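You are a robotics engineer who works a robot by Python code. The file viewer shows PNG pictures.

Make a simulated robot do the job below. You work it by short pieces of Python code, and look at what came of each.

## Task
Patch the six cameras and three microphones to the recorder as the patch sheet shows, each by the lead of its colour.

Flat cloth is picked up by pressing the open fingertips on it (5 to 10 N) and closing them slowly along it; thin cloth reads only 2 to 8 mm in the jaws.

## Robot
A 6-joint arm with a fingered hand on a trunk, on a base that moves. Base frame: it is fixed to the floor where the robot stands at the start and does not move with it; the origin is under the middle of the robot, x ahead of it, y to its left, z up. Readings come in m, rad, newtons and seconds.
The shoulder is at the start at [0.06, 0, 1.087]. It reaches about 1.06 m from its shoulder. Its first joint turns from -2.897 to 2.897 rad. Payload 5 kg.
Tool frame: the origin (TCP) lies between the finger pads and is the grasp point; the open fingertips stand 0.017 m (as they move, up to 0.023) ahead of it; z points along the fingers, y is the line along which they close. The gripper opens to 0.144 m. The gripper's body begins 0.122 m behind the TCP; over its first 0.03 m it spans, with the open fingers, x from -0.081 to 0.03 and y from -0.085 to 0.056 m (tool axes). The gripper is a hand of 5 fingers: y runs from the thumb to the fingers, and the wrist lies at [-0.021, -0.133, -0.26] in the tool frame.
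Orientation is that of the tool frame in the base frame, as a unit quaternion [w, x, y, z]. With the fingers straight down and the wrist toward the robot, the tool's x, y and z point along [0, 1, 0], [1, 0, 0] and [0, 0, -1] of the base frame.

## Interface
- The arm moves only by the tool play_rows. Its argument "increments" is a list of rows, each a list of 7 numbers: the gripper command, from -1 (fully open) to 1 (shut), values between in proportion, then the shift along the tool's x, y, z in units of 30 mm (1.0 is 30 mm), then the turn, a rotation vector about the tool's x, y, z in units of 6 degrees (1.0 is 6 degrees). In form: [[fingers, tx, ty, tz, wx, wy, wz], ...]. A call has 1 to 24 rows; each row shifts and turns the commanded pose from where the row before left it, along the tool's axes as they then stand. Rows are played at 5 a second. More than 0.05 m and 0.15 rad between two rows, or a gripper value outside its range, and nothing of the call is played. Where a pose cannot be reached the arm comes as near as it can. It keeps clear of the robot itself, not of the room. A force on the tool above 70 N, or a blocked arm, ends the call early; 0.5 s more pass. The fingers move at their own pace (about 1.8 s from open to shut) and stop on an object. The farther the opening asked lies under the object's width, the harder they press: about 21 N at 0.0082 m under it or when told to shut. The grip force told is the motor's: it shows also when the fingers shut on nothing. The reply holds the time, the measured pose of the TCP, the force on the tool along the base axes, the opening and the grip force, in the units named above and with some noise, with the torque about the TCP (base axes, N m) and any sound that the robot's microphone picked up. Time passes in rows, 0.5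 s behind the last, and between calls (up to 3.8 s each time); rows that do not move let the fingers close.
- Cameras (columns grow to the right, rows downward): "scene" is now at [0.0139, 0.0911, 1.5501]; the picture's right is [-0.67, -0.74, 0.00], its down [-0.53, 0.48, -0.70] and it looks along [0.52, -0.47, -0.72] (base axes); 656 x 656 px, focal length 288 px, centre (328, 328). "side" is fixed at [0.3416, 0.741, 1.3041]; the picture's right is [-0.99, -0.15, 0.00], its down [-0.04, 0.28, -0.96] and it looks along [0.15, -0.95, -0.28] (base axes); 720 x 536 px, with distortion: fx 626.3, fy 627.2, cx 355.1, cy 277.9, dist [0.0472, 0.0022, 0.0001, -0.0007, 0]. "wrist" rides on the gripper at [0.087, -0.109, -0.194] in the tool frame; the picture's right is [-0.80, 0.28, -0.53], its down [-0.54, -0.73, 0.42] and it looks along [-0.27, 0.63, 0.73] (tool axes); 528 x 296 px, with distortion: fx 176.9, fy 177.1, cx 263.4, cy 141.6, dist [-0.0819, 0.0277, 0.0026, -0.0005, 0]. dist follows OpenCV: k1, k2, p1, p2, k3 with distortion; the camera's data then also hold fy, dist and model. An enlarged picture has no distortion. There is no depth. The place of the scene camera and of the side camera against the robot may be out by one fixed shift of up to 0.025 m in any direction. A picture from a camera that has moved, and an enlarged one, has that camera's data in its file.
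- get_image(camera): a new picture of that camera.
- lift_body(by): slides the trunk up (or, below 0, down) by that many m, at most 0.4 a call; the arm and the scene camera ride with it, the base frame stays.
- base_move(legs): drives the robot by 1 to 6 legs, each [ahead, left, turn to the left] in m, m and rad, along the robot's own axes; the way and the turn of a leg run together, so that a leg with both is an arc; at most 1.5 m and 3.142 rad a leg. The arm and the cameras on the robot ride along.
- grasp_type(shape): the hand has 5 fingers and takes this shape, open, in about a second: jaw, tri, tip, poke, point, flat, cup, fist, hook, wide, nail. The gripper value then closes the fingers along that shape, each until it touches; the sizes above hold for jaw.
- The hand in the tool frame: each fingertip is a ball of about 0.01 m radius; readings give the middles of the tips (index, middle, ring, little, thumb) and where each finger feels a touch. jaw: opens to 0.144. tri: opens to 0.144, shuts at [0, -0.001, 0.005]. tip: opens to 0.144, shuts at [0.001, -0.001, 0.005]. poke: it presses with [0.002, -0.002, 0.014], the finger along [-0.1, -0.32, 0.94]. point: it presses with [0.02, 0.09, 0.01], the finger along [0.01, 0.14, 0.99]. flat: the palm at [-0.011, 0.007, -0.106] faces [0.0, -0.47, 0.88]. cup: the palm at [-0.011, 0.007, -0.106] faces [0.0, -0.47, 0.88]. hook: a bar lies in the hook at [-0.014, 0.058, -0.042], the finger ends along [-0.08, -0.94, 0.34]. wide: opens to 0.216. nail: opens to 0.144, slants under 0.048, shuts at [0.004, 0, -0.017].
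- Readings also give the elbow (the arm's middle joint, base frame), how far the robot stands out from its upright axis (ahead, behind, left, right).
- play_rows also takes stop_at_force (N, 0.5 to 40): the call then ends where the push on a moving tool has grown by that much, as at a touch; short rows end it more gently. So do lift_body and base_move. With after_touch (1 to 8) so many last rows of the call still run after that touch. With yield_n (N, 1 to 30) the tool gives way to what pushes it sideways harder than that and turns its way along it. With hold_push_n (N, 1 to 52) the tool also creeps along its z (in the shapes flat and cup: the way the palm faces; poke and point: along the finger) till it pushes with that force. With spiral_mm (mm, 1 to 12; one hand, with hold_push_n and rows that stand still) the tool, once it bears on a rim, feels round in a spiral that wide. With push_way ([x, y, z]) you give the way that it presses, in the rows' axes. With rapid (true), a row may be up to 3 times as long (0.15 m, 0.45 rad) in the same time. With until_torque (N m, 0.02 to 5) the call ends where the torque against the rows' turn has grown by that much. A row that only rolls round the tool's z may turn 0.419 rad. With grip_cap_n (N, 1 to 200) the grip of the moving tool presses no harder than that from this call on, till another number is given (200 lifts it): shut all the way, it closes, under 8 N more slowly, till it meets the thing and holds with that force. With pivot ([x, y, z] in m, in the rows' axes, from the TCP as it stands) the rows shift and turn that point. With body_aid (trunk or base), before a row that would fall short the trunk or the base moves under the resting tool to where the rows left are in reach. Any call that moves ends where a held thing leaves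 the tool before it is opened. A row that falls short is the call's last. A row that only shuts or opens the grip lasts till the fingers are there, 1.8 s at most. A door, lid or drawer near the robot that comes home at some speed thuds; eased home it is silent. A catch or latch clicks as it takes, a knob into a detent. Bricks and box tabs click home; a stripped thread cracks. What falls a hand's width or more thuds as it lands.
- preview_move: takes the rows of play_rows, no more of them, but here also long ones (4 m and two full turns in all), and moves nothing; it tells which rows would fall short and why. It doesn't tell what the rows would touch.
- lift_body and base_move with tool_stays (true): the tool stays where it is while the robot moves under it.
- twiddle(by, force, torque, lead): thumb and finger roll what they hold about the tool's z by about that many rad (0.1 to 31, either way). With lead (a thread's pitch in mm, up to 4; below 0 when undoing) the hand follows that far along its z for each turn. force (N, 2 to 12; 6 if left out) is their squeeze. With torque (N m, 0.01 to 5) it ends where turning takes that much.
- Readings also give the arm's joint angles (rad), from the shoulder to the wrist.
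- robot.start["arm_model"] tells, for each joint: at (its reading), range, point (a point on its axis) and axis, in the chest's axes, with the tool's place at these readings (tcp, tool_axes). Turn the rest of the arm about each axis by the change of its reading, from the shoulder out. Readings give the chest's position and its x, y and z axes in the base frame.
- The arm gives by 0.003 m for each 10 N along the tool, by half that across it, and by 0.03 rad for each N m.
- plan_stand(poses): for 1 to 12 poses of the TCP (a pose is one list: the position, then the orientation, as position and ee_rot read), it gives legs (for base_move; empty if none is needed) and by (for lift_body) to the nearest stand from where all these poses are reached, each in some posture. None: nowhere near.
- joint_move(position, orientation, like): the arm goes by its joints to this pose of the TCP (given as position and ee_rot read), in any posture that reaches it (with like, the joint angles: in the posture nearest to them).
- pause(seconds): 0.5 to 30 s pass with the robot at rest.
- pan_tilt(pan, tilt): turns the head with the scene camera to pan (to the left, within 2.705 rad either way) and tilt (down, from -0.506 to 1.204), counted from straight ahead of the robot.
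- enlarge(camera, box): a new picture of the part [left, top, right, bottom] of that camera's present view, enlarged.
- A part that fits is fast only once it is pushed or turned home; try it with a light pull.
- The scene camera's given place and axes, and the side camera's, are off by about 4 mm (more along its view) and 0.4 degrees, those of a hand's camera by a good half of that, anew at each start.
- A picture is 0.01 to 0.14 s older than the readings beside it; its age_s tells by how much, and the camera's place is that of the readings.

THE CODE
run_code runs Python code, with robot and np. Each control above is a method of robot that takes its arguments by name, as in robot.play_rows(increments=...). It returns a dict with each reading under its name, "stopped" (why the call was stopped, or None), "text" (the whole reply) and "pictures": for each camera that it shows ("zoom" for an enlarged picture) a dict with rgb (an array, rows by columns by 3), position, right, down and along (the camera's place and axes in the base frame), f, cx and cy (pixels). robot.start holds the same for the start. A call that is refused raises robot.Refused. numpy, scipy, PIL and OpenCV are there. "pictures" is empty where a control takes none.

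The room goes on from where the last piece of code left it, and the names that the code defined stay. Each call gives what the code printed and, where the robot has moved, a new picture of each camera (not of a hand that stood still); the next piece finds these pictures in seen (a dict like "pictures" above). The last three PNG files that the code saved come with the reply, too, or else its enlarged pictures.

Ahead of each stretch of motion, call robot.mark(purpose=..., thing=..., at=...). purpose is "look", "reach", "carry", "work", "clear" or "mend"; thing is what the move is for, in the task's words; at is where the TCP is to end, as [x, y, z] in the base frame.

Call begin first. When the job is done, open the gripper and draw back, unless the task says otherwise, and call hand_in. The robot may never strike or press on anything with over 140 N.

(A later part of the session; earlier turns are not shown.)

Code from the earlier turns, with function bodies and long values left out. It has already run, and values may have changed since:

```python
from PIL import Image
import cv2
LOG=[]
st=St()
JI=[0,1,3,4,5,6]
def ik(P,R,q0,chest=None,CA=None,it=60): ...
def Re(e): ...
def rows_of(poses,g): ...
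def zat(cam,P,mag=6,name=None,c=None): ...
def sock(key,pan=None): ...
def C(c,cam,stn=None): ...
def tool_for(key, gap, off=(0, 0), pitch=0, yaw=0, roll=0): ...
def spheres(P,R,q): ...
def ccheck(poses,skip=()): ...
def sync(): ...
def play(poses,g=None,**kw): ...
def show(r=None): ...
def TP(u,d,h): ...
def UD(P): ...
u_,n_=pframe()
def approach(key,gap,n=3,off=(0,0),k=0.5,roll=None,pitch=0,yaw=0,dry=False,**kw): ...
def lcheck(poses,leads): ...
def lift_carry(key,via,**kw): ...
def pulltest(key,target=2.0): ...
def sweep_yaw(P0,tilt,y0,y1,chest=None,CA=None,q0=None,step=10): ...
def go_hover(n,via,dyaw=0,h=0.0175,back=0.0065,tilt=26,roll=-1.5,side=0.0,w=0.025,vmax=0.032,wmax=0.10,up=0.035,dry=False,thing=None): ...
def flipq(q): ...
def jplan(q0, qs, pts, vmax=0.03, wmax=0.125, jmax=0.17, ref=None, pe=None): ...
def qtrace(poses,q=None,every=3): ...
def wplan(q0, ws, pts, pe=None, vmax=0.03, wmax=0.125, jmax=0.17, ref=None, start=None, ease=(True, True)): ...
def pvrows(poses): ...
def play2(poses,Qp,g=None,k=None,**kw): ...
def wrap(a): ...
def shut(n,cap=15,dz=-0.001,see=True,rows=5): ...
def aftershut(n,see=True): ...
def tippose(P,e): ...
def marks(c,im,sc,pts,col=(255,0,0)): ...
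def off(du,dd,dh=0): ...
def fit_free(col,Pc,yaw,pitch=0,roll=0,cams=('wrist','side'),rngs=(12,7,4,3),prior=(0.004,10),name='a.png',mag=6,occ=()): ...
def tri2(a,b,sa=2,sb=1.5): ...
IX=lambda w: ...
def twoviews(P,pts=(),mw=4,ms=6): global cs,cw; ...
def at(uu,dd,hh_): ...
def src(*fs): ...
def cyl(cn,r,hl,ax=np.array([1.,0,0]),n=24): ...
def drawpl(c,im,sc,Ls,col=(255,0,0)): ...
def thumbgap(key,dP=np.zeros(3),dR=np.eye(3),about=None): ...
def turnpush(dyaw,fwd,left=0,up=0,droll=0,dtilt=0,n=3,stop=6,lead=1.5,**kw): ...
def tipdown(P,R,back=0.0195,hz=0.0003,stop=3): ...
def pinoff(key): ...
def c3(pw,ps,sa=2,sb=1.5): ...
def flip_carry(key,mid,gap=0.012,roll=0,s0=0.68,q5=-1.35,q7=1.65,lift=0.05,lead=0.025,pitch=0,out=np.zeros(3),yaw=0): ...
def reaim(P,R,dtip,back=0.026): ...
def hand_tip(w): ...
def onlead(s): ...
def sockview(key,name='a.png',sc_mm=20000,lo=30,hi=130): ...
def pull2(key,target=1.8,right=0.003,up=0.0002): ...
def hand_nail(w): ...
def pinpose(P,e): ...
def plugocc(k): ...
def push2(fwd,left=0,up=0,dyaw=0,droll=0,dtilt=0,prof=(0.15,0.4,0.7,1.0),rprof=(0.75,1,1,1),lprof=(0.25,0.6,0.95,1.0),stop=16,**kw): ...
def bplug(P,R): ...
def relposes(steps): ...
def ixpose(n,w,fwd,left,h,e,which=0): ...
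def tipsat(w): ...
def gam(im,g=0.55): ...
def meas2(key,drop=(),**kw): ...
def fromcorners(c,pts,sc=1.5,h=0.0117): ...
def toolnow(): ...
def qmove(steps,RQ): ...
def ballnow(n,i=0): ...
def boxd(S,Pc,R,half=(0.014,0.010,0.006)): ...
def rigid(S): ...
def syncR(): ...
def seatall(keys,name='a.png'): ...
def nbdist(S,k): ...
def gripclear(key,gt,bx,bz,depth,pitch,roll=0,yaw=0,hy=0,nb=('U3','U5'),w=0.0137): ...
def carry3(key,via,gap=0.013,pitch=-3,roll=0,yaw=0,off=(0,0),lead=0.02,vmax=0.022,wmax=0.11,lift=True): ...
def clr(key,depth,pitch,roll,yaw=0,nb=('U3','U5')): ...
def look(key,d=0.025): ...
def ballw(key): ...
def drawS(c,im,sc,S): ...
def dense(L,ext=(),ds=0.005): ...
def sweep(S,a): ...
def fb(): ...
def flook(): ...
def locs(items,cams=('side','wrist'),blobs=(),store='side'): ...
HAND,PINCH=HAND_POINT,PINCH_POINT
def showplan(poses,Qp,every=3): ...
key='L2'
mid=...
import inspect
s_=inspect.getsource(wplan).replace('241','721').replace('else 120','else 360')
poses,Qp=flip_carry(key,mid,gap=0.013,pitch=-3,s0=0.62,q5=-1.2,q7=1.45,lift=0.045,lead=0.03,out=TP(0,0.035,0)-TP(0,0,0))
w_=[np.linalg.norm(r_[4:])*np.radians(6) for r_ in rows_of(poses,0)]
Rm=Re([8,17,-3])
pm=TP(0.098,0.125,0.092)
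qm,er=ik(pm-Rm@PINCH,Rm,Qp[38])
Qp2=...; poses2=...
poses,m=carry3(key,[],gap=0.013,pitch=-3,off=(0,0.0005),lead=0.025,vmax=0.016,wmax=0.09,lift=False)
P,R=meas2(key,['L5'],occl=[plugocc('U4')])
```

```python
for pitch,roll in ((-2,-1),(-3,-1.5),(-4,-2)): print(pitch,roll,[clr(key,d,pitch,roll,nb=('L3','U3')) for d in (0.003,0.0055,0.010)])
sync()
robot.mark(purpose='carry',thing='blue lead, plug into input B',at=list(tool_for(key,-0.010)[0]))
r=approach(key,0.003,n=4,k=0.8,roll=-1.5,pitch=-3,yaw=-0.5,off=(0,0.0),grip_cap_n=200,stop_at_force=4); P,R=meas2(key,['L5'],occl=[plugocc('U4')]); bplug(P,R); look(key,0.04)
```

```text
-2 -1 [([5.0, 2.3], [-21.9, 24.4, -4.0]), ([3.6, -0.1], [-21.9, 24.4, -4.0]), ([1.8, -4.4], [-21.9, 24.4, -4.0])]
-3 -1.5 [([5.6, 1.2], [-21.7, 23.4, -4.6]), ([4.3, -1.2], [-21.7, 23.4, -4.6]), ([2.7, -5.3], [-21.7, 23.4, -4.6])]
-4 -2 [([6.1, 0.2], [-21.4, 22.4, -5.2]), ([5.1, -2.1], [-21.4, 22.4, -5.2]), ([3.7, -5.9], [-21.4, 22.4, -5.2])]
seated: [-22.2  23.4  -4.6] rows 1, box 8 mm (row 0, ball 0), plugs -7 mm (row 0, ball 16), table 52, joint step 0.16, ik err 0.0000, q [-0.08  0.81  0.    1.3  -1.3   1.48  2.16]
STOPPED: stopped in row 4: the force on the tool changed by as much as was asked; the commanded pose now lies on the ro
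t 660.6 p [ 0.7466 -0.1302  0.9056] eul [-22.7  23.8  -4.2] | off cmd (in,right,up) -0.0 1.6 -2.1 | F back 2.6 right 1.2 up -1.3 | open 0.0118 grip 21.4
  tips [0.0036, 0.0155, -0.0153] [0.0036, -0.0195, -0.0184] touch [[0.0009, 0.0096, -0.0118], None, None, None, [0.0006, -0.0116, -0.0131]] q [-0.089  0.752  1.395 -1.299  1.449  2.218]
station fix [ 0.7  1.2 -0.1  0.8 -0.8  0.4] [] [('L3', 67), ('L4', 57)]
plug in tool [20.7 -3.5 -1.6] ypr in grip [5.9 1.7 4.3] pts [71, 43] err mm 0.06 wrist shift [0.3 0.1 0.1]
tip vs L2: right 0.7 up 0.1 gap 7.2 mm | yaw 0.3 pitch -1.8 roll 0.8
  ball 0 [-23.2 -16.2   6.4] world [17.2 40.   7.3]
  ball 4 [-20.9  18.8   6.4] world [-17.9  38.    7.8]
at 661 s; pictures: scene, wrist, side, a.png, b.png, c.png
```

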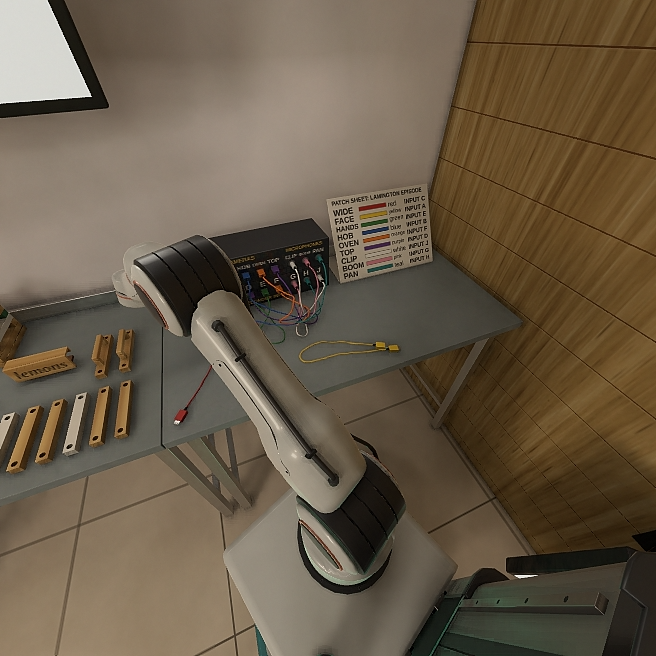

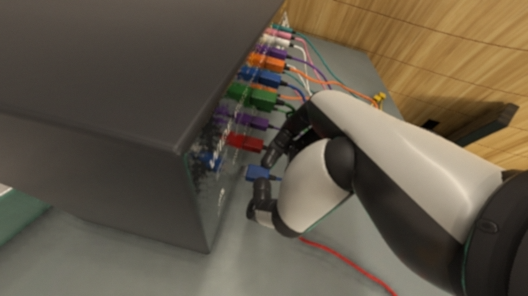

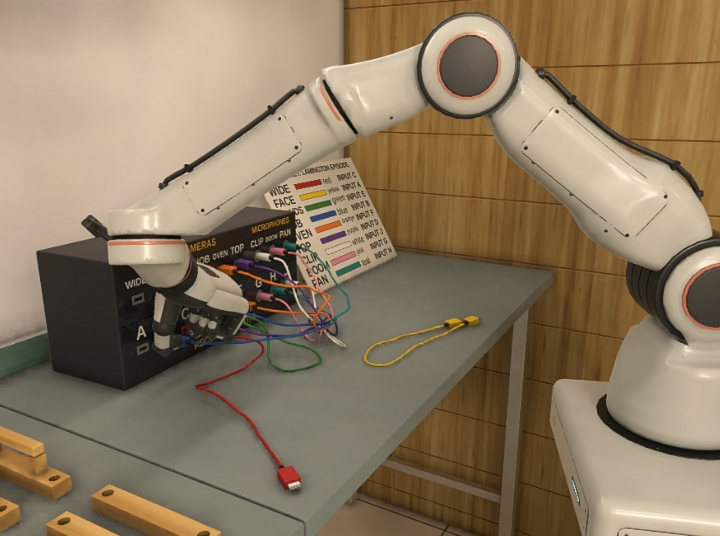

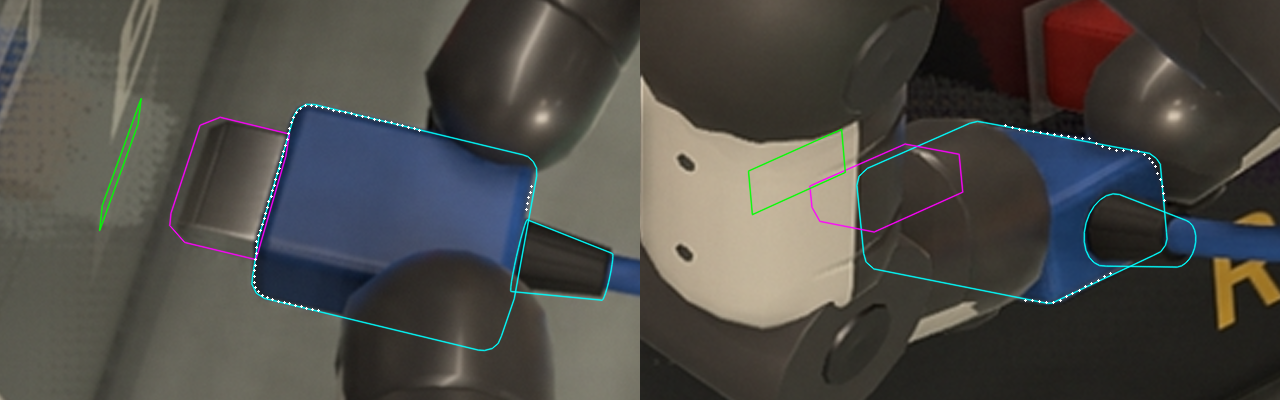

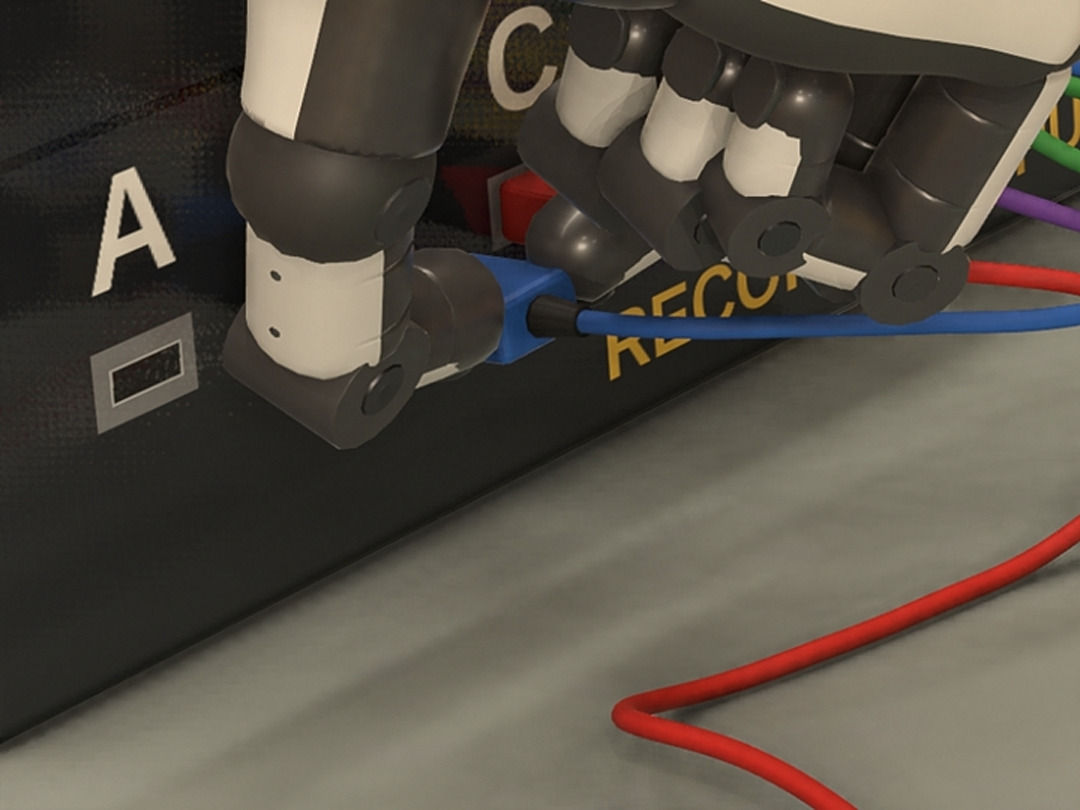

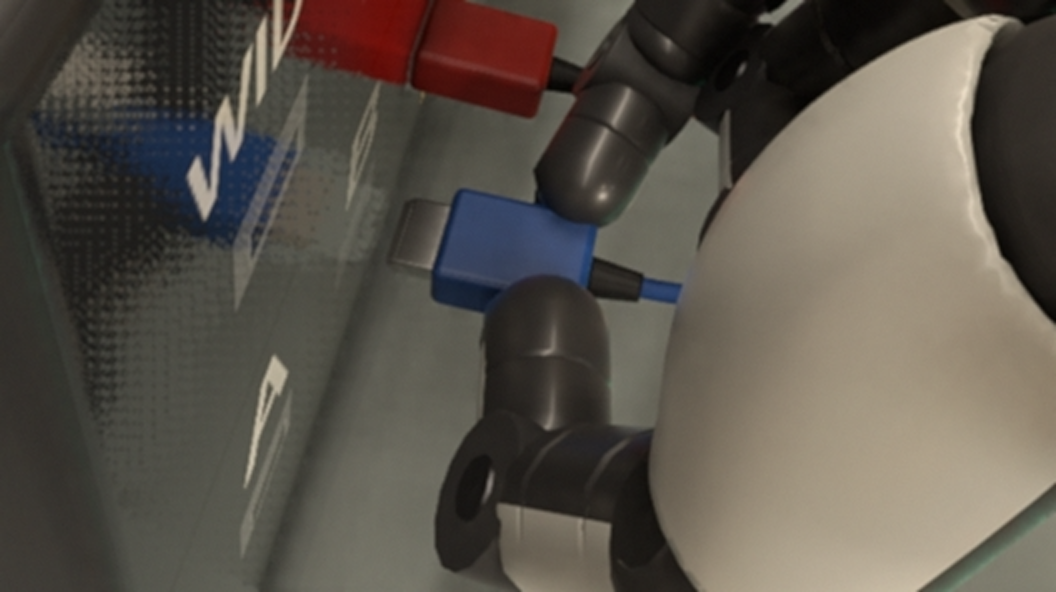

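```python
X=sock('U3')-n_*0.04
S=spheres(st.p,st.R,st.q)[12:18]
z=zat('wrist',X,3.5); c=C(z,'wrist'); Image.fromarray(drawS(c,gam(cv2.resize(z['rgb'],None,fx=2,fy=2,interpolation=cv2.INTER_CUBIC),0.6),2,S)).save('a.png')
z=zat('scene',X,6); c=C(z,'scene'); Image.fromarray(gam(z['rgb'],0.7)).save('b.png')
z=zat('side',TP(0.25,0.12,0.08),3.5); Image.fromarray(cv2.resize(z['rgb'],None,fx=1.5,fy=1.5,interpolation=cv2.INTER_CUBIC)).save('c.png')
print(st.r['ft_force'],st.r['ft_torque'],[ (l['t'],l['ft_torque']) for l in LOG[-4:]])
print([(UD(s[:3])-UD(sock('U3'))).round(3) for s in S])
```

```text
[-2.9, -0.3, -1.3] [-0.01, -0.27, -0.1] [(651.7, [0.02, 0.02, -0.01]), (656.5, [-0.01, 0.01, 0.0]), (659.2, [0.0, -0.02, -0.06]), (660.6, [-0.01, -0.27, -0.1])]
[array([-0.007,  0.048, -0.062]), array([ 0.003,  0.054, -0.048]), array([ 0.011,  0.06 , -0.033]), array([ 0.004,  0.064, -0.017]), array([-0.005,  0.068, -0.002]), array([-0.013,  0.072,  0.014])]
at 661 s; pictures: a.png, b.png, c.png
```

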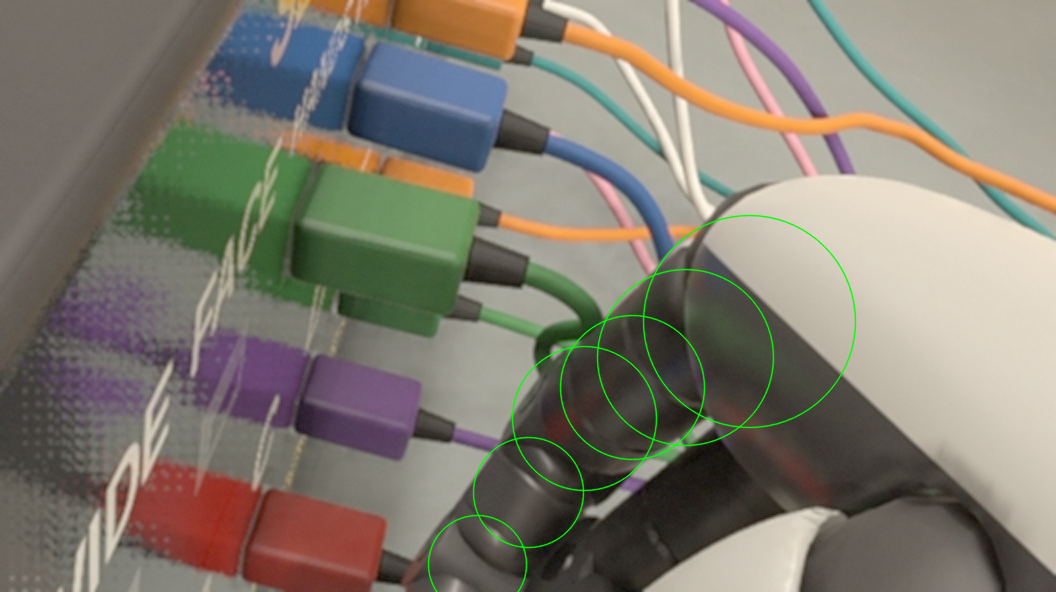

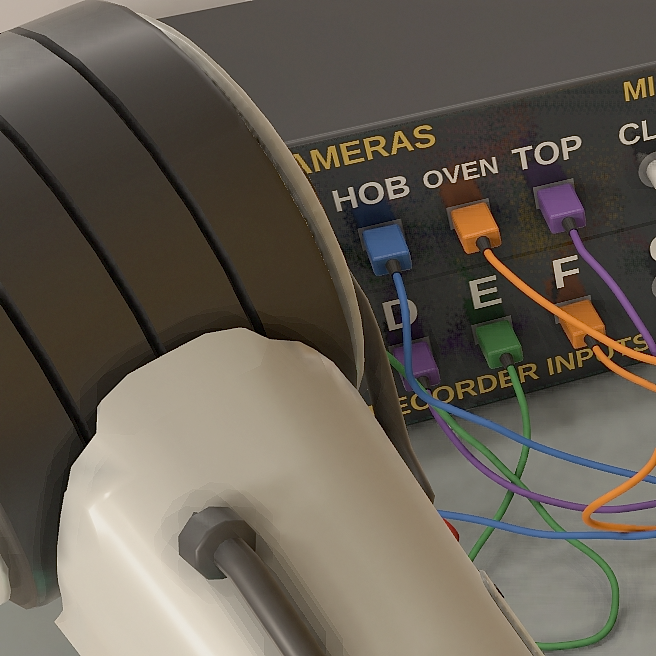

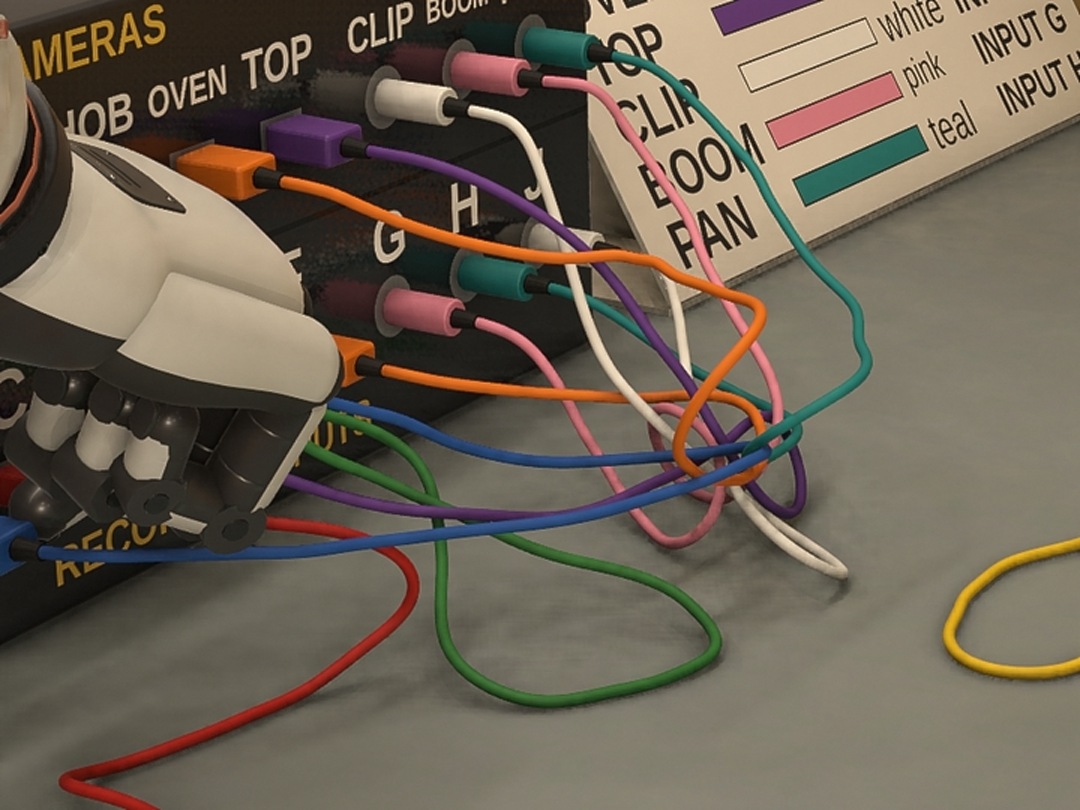

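```python
sync()
steps=[(-2,-2,0.5),(-3,-8,1,-1,0.6),(-1.5,-13,1,-2,1.4),(2.5,-14.5,1,-2.5,1.8),(4,-10,0.8,-2.5,1.8),(4,-5,0.5,-2.5,1.8),(4,-2.3,0.2,-2.5,1.8)]
poses=relposes(steps); ccheck(poses)
r=play(poses,1,stop_at_force=5); show(); print(st.r['ft_torque']); P,R=meas2(key,['L5'],occl=[plugocc('U4')]); bplug(P,R)
def lookU3():
    z=zat('wrist',sock('U3')-n_*0.04,3.5); Image.fromarray(gam(cv2.resize(z['rgb'],None,fx=2,fy=2,interpolation=cv2.INTER_CUBIC),0.6)).save('c.png')
look(key,0.04); lookU3()
```

```text
rows 7, box 22 mm (row 6, ball 3), plugs 11 mm (row 6, ball 11), table 54, joint step 0.02, ik err 0.0001, q [-0.1   0.78  0.    1.36 -1.32  1.48  2.25]
t 662.4 p [ 0.751  -0.1288  0.9085] eul [-24.6  25.3  -4.4] | off cmd (in,right,up) -0.7 1.0 0.5 | F back 0.6 right -0.3 up 0.0 | open 0.0123 grip 9.1
  tips [0.0036, 0.0155, -0.0153] [0.0036, -0.0195, -0.0184] touch [[0.0032, 0.0085, -0.0135], None, None, None, [0.0016, -0.0101, -0.0157]] q [-0.098  0.775  1.361 -1.311  1.482  2.243]
[0.03, -0.04, 0.04]
station fix [-0.1  0.8 -0.1  1.2 -0.2 -0.5] [] [('L3', 65), ('L4', 59)]
plug in tool [20.3 -4.8  0.1] ypr in grip [6.3 1.5 4. ] pts [77, 41] err mm 0.07 wrist shift [0.3 0.  0.2]
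tip vs L2: right -2.4 up 2.0 gap 3.2 mm | yaw -1.2 pitch -0.6 roll 0.3
  ball 0 [-23.8 -17.3   8. ] world [14.2 37.2 10.2]
  ball 4 [-21.3  17.7   8.2] world [-20.8  34.   10.6]
at 663 s; pictures: scene, wrist, side, a.png, b.png, c.png
```

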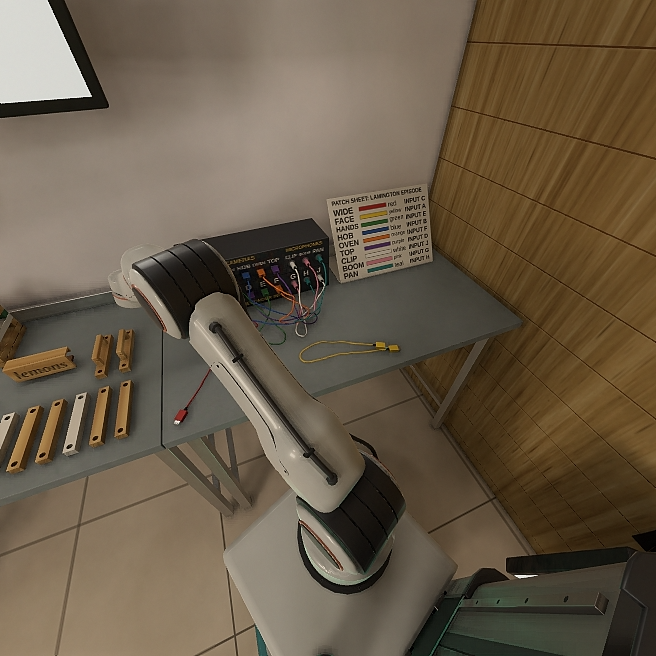

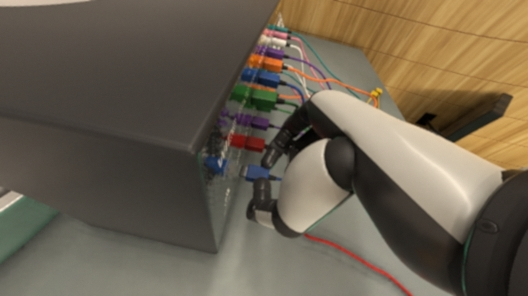

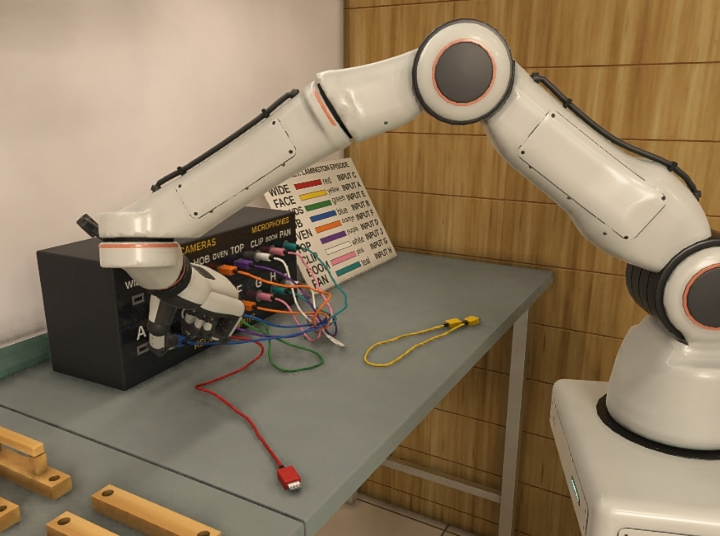

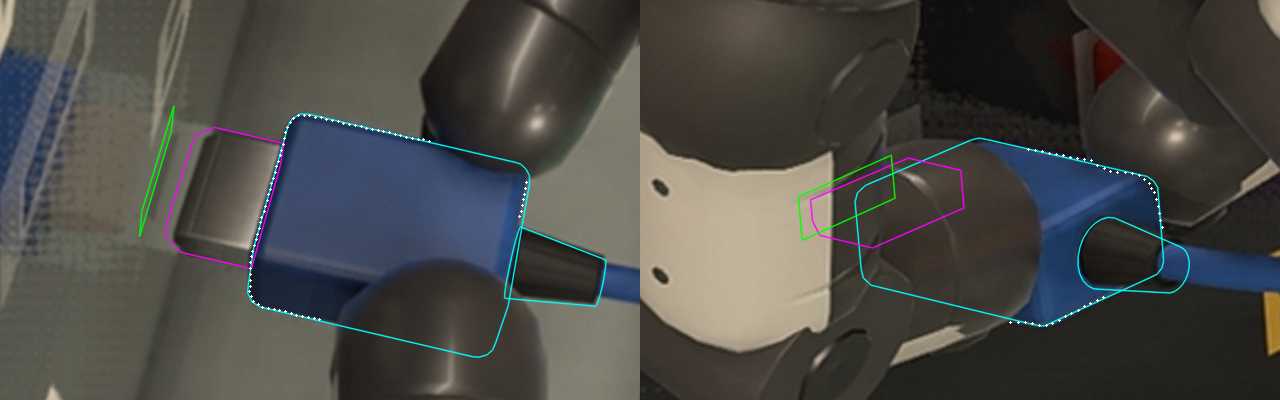

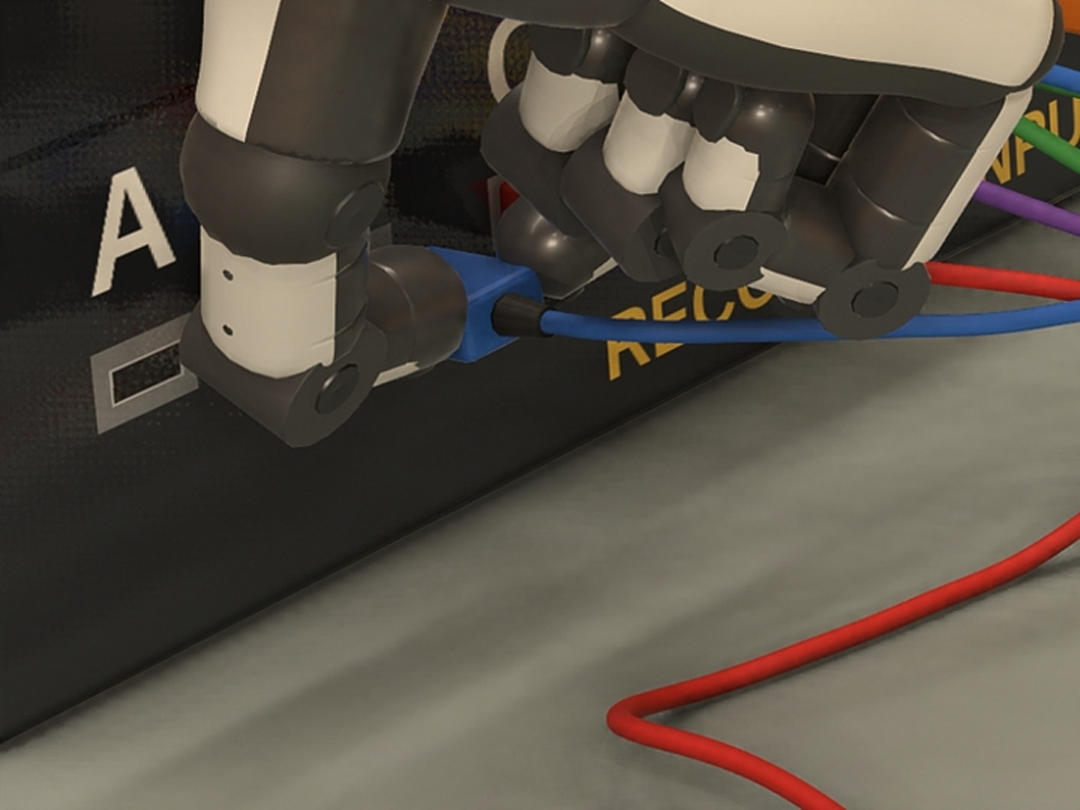

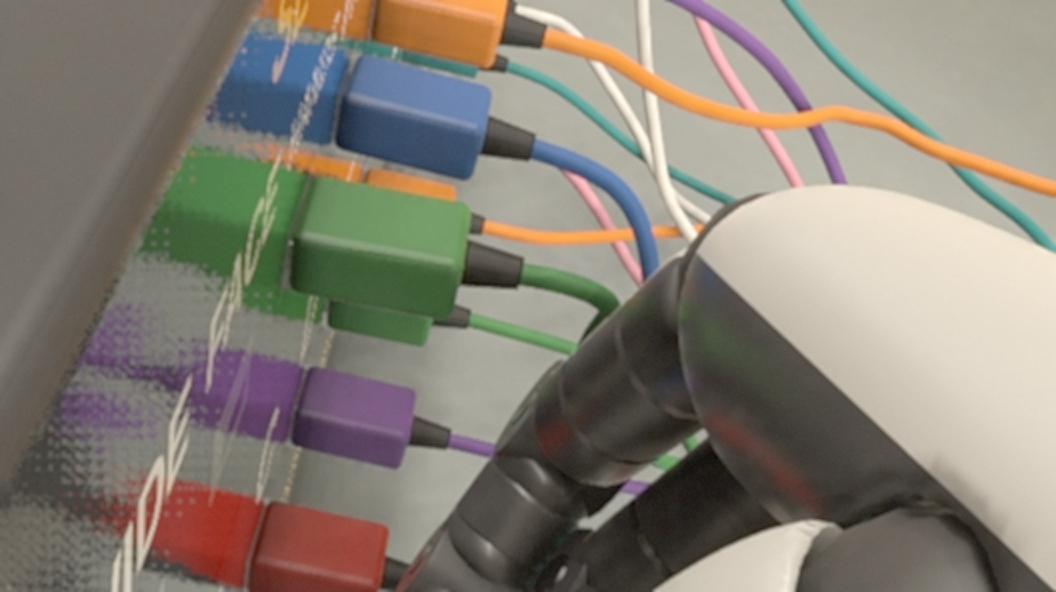

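```python
robot.mark(purpose='work',thing='blue plug into input B',at=list(tool_for(key,-0.010)[0]))
r=play(relposes([(0.4,1.5,-1.3),(1.2,2.3,-2.0),(2.6,2.3,-2.0),(4.6,2.3,-2.0),(6.6,2.3,-2.0),(8.6,2.3,-2.0),(10.6,2.3,-2.0)]),1,stop_at_force=10); show(); print(st.r['ft_torque'])
P,R=meas2(key,['L5'],occl=[plugocc('U4')]); bplug(P,R); look(key,0.04); lookU3()
```

```text
STOPPED: stopped in row 7: the force on the tool changed by as much as was asked; the commanded pose now lies on the ro
t 664.6 p [ 0.7541 -0.1321  0.9057] eul [-24.8  25.4  -4.6] | off cmd (in,right,up) -2.8 1.0 -0.3 | F back 3.9 right -1.0 up 1.3 | open 0.0122 grip 20.4
  tips [0.0036, 0.0155, -0.0153] [0.002, -0.0189, -0.0184] touch [[0.002, 0.0102, -0.0129], None, None, None, [0.0001, -0.0095, -0.0119]] q [-0.093  0.787  1.346 -1.314  1.482  2.243]
[-0.04, -0.15, -0.04]
station fix [-0.1  0.6 -0.2  1.2 -0.2 -0.3] [] [('L3', 57), ('L4', 59)]
plug in tool [20.3 -3.7 -0.6] ypr in grip [6.4 0.3 2.6] pts [75, 44] err mm 0.05 wrist shift [0.3 0.1 0.1]
tip vs L2: right 0.8 up -0.4 gap -0.4 mm | yaw -1.5 pitch -1.7 roll -1.4
  ball 0 [-23.5 -16.4   6.4] world [16.2 33.3  7.4]
  ball 4 [-22.5  18.2   6.9] world [-18.3  31.4   7.1]
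at 665 s; pictures: scene, wrist, side, a.png, b.png, c.png
```

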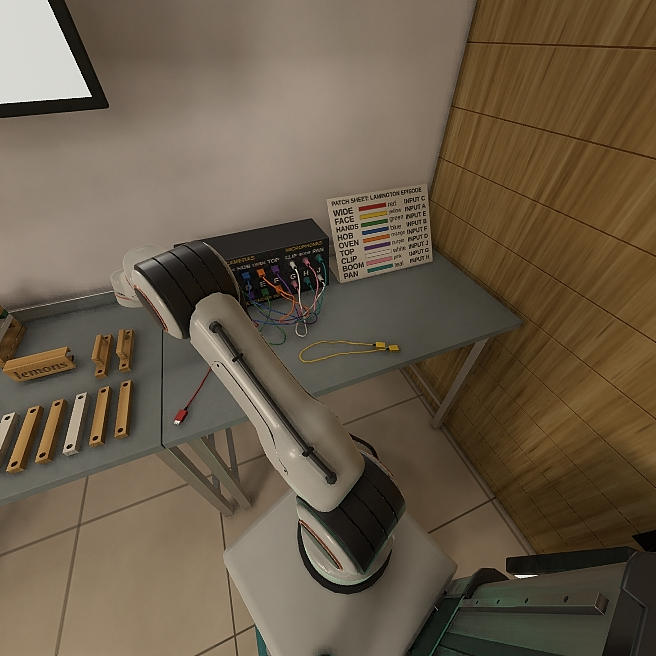

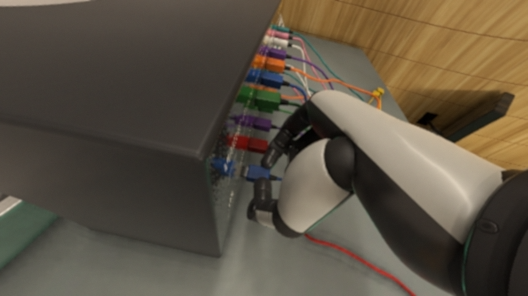

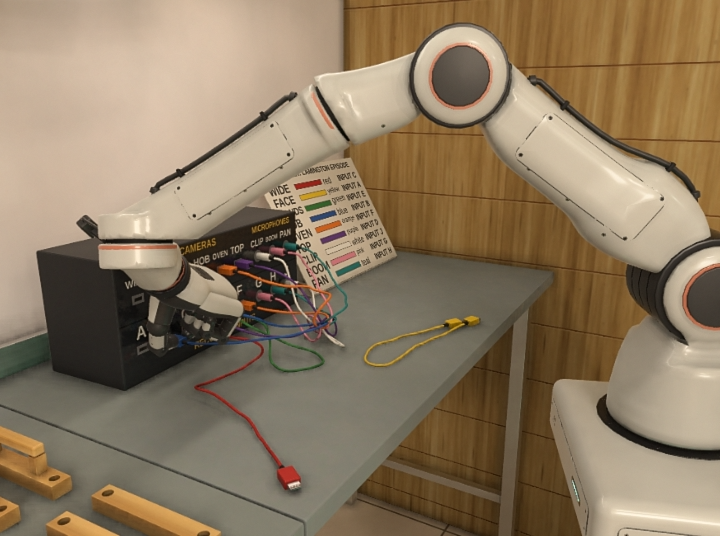

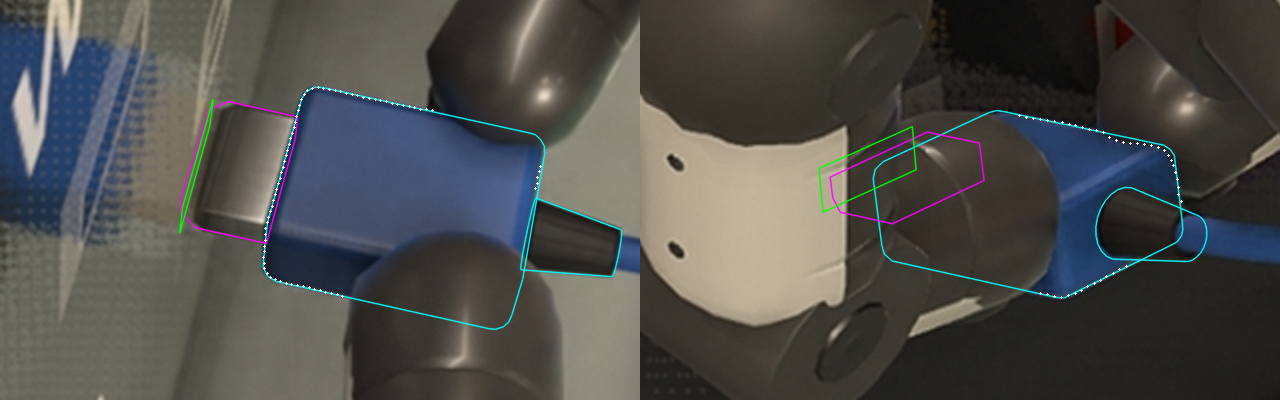

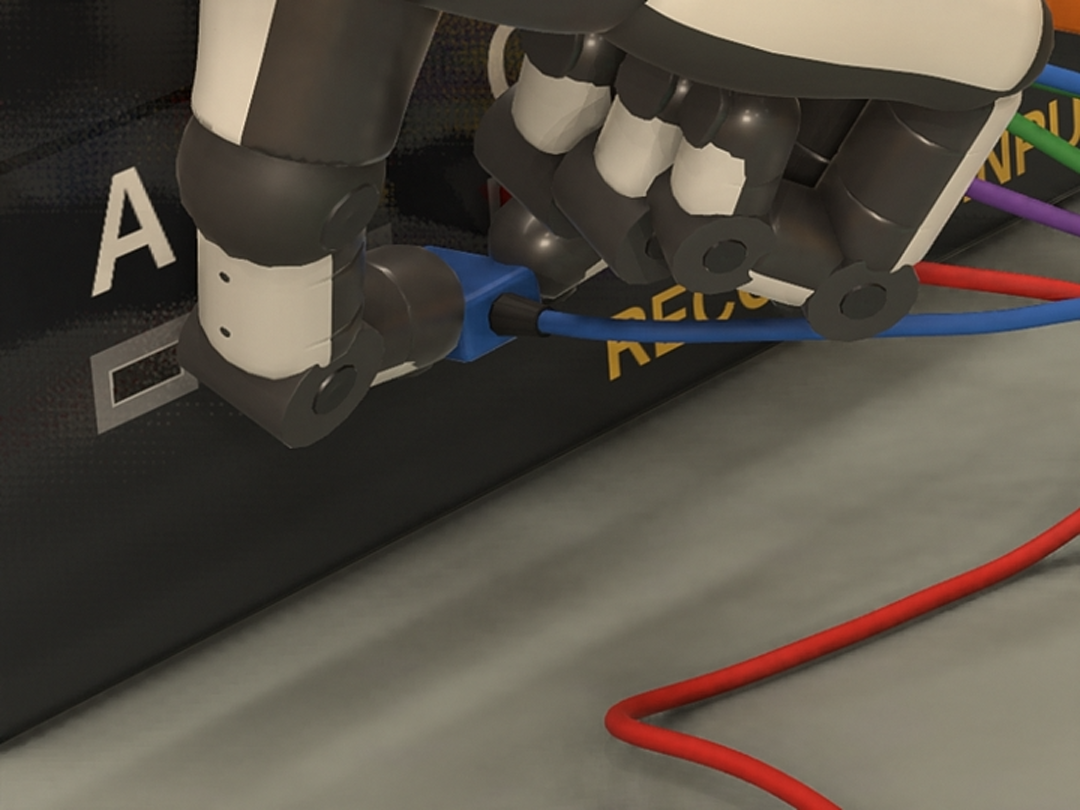

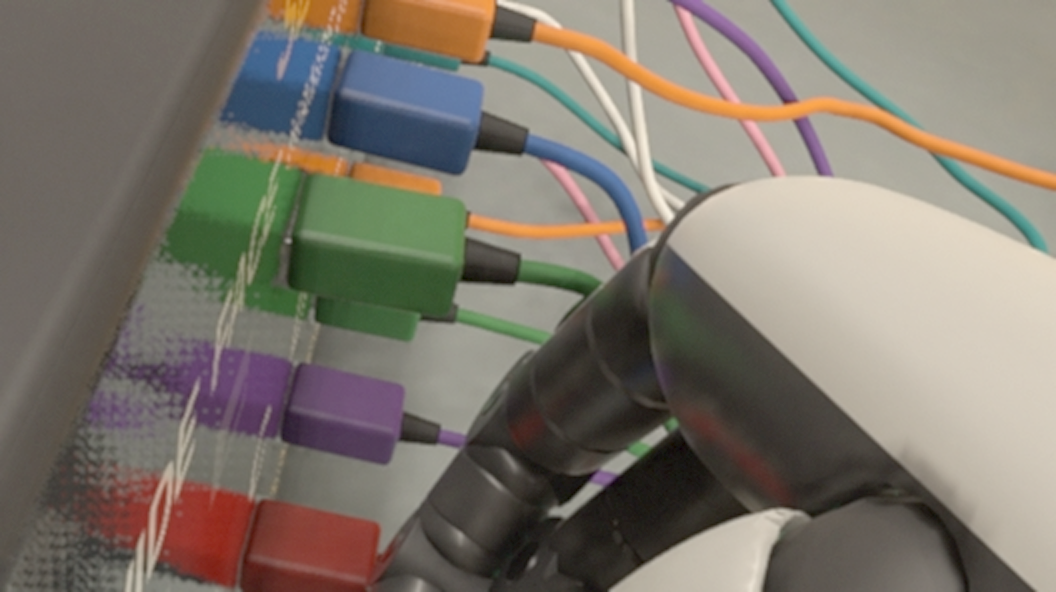

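```python
r=play(relposes([(-2.2,-0.5,0.2),(-3.0,-1.3,0.6),(-2.0,-1.3,0.6),(0,-1.2,0.6),(2,-1.2,0.6),(4,-1.2,0.6),(5.5,-1.2,0.6)]),1,stop_at_force=8); show(); print(st.r['ft_torque'])
P,R=meas2(key,['L5'],occl=[plugocc('U4')]); bplug(P,R); look(key,0.04); lookU3()
```

```text
STOPPED: stopped in row 7: the force on the tool changed by as much as was asked; the commanded pose now lies on the ro
t 666.7 p [ 0.7583 -0.1323  0.9073] eul [-24.9  25.6  -4.5] | off cmd (in,right,up) -0.4 1.5 0.6 | F back 3.0 right 0.2 up 0.7 | open 0.0117 grip 20.9
  tips [0.0036, 0.0155, -0.0153] [0.002, -0.0189, -0.0184] touch [[0.0013, 0.0109, -0.0112], None, None, None, [-0.0011, -0.0101, -0.0123]] q [-0.093  0.796  1.328 -1.314  1.492  2.232]
[-0.06, -0.02, -0.01]
station fix [-0.4  0.6  0.1  0.7  0.4 -0.9] [] [('L3', 46), ('L4', 59)]
plug in tool [19.1 -4.2 -1.2] ypr in grip [6.5 2.6 4.4] pts [75, 44] err mm 0.08 wrist shift [0.4 0.1 0.2]
tip vs L2: right -1.0 up 1.7 gap -3.1 mm | yaw -1.3 pitch 0.8 roll 0.5
  ball 0 [-22.  -16.7   7.9] world [15.  29.4  9. ]
  ball 4 [-20.8  17.9   7.2] world [-19.5  27.4   8.7]
at 667 s; pictures: scene, wrist, side, a.png, b.png, c.png
```

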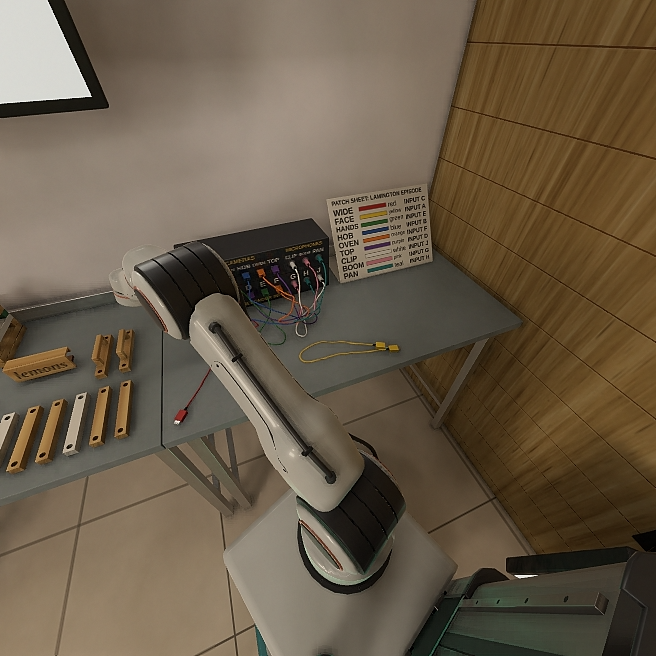

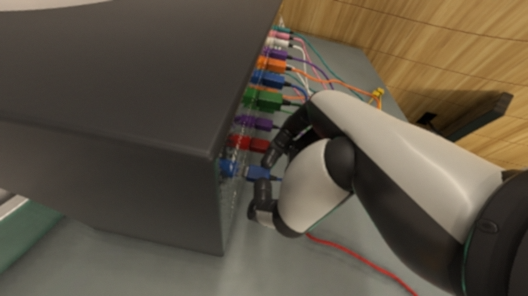

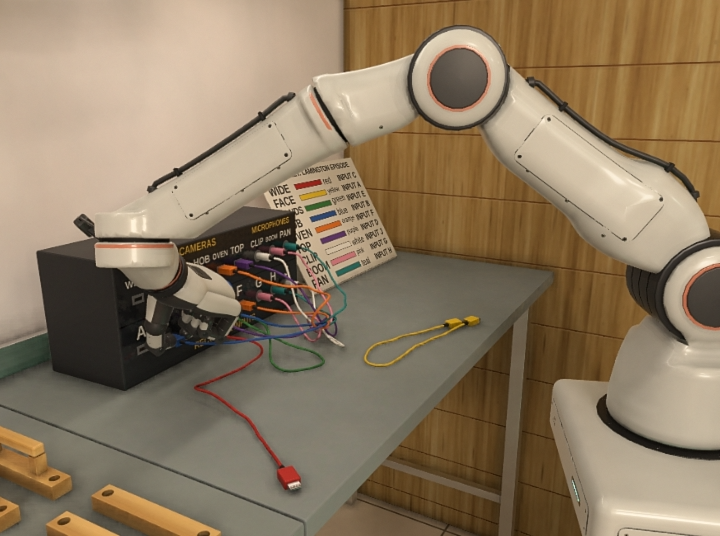

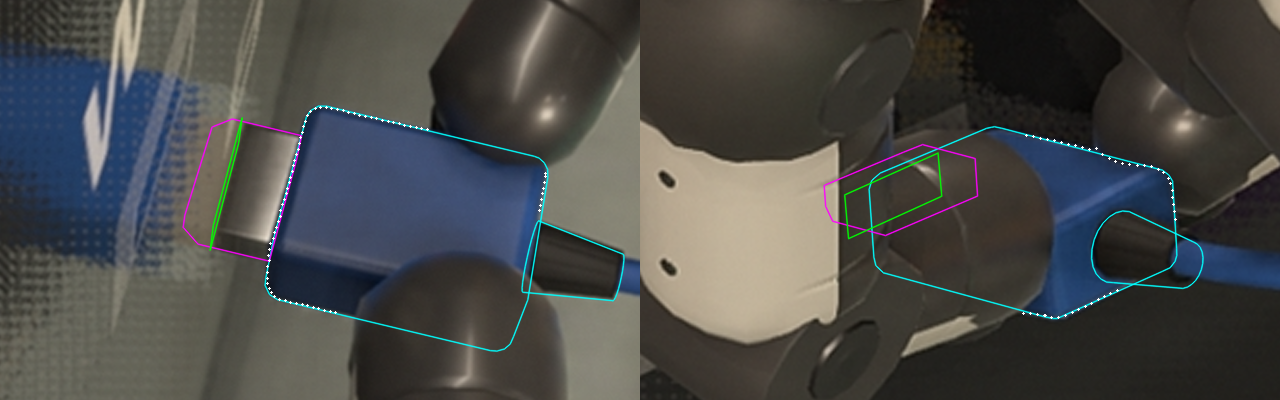

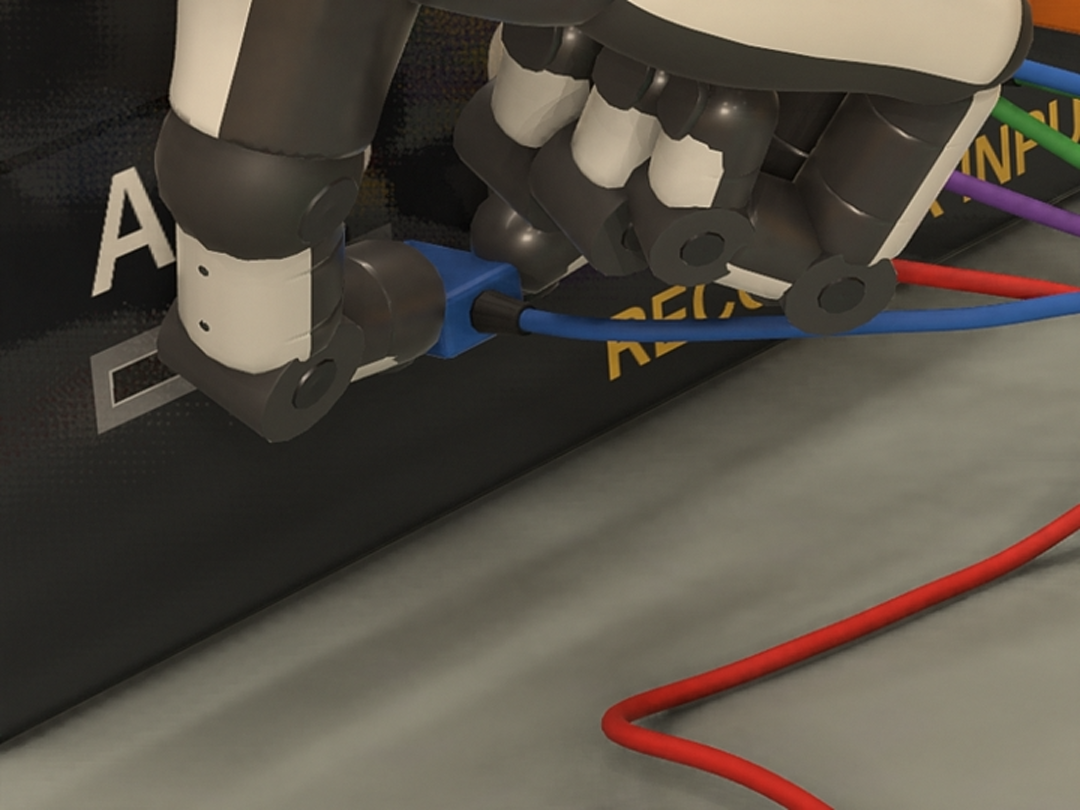

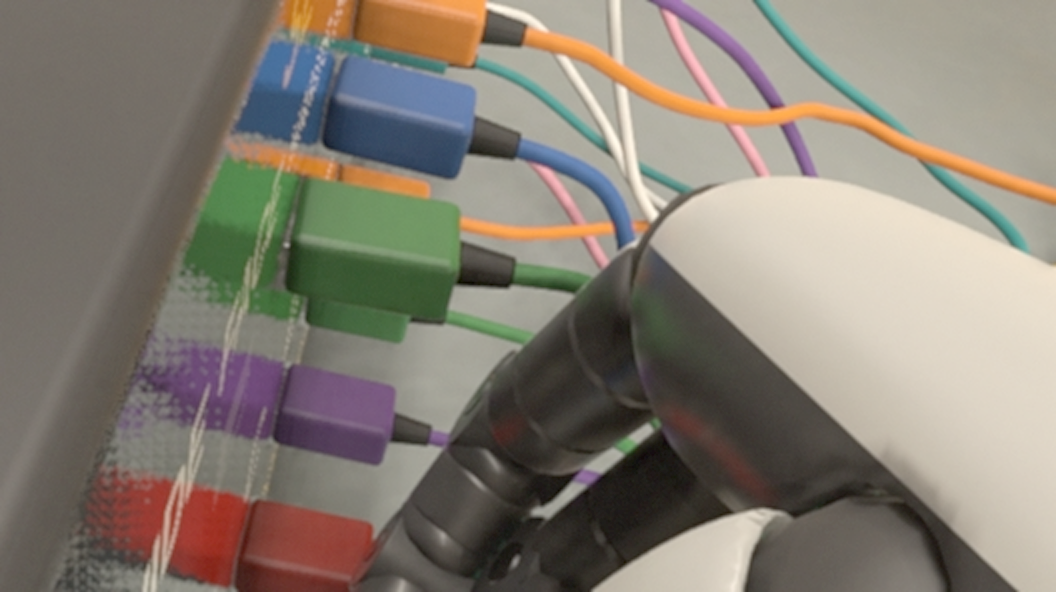

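```python
r=play(relposes([(1.5,0.2,0),(3.2,0.4,0),(4.8,0.5,0),(6.2,0.5,0),(7.2,0.5,0)]),1,stop_at_force=13); show(); print(st.r['ft_torque'])
P,R=meas2(key,['L5'],occl=[plugocc('U4')]); bplug(P,R); look(key,0.04); lookU3()
```

```text
STOPPED: stopped in row 5: the force on the tool changed by as much as was asked; the commanded pose now lies on the ro
t 668.5 p [ 0.7603 -0.132   0.9068] eul [-25.1  25.7  -4.3] | off cmd (in,right,up) -1.8 0.1 -0.0 | F back 5.2 right -0.6 up 1.3 | open 0.0117 grip 20.8
  tips [0.0036, 0.0155, -0.0153] [0.0008, -0.019, -0.0177] touch [[0.0013, 0.0094, -0.0121], None, None, None, [-0.0019, -0.0097, -0.0104]] q [-0.093  0.799  1.326 -1.316  1.487  2.238]
[-0.04, -0.09, -0.04]
station fix [-0.4  0.8  0.   0.9  0.4 -0.9] [] [('L3', 45), ('L4', 57)]
plug in tool [18.8 -2.8 -1. ] ypr in grip [6.7 2.8 4.1] pts [73, 48] err mm 0.07 wrist shift [0.2 0.  0.2]
tip vs L2: right -0.6 up 1.2 gap -4.6 mm | yaw -1.2 pitch 1.1 roll 0.4
  ball 0 [-21.7 -15.3   8. ] world [14.1 27.6  8.4]
  ball 4 [-21.2  19.3   6.4] world [-20.5  26.4   7. ]
at 668 s; pictures: scene, wrist, side, a.png, b.png, c.png
```

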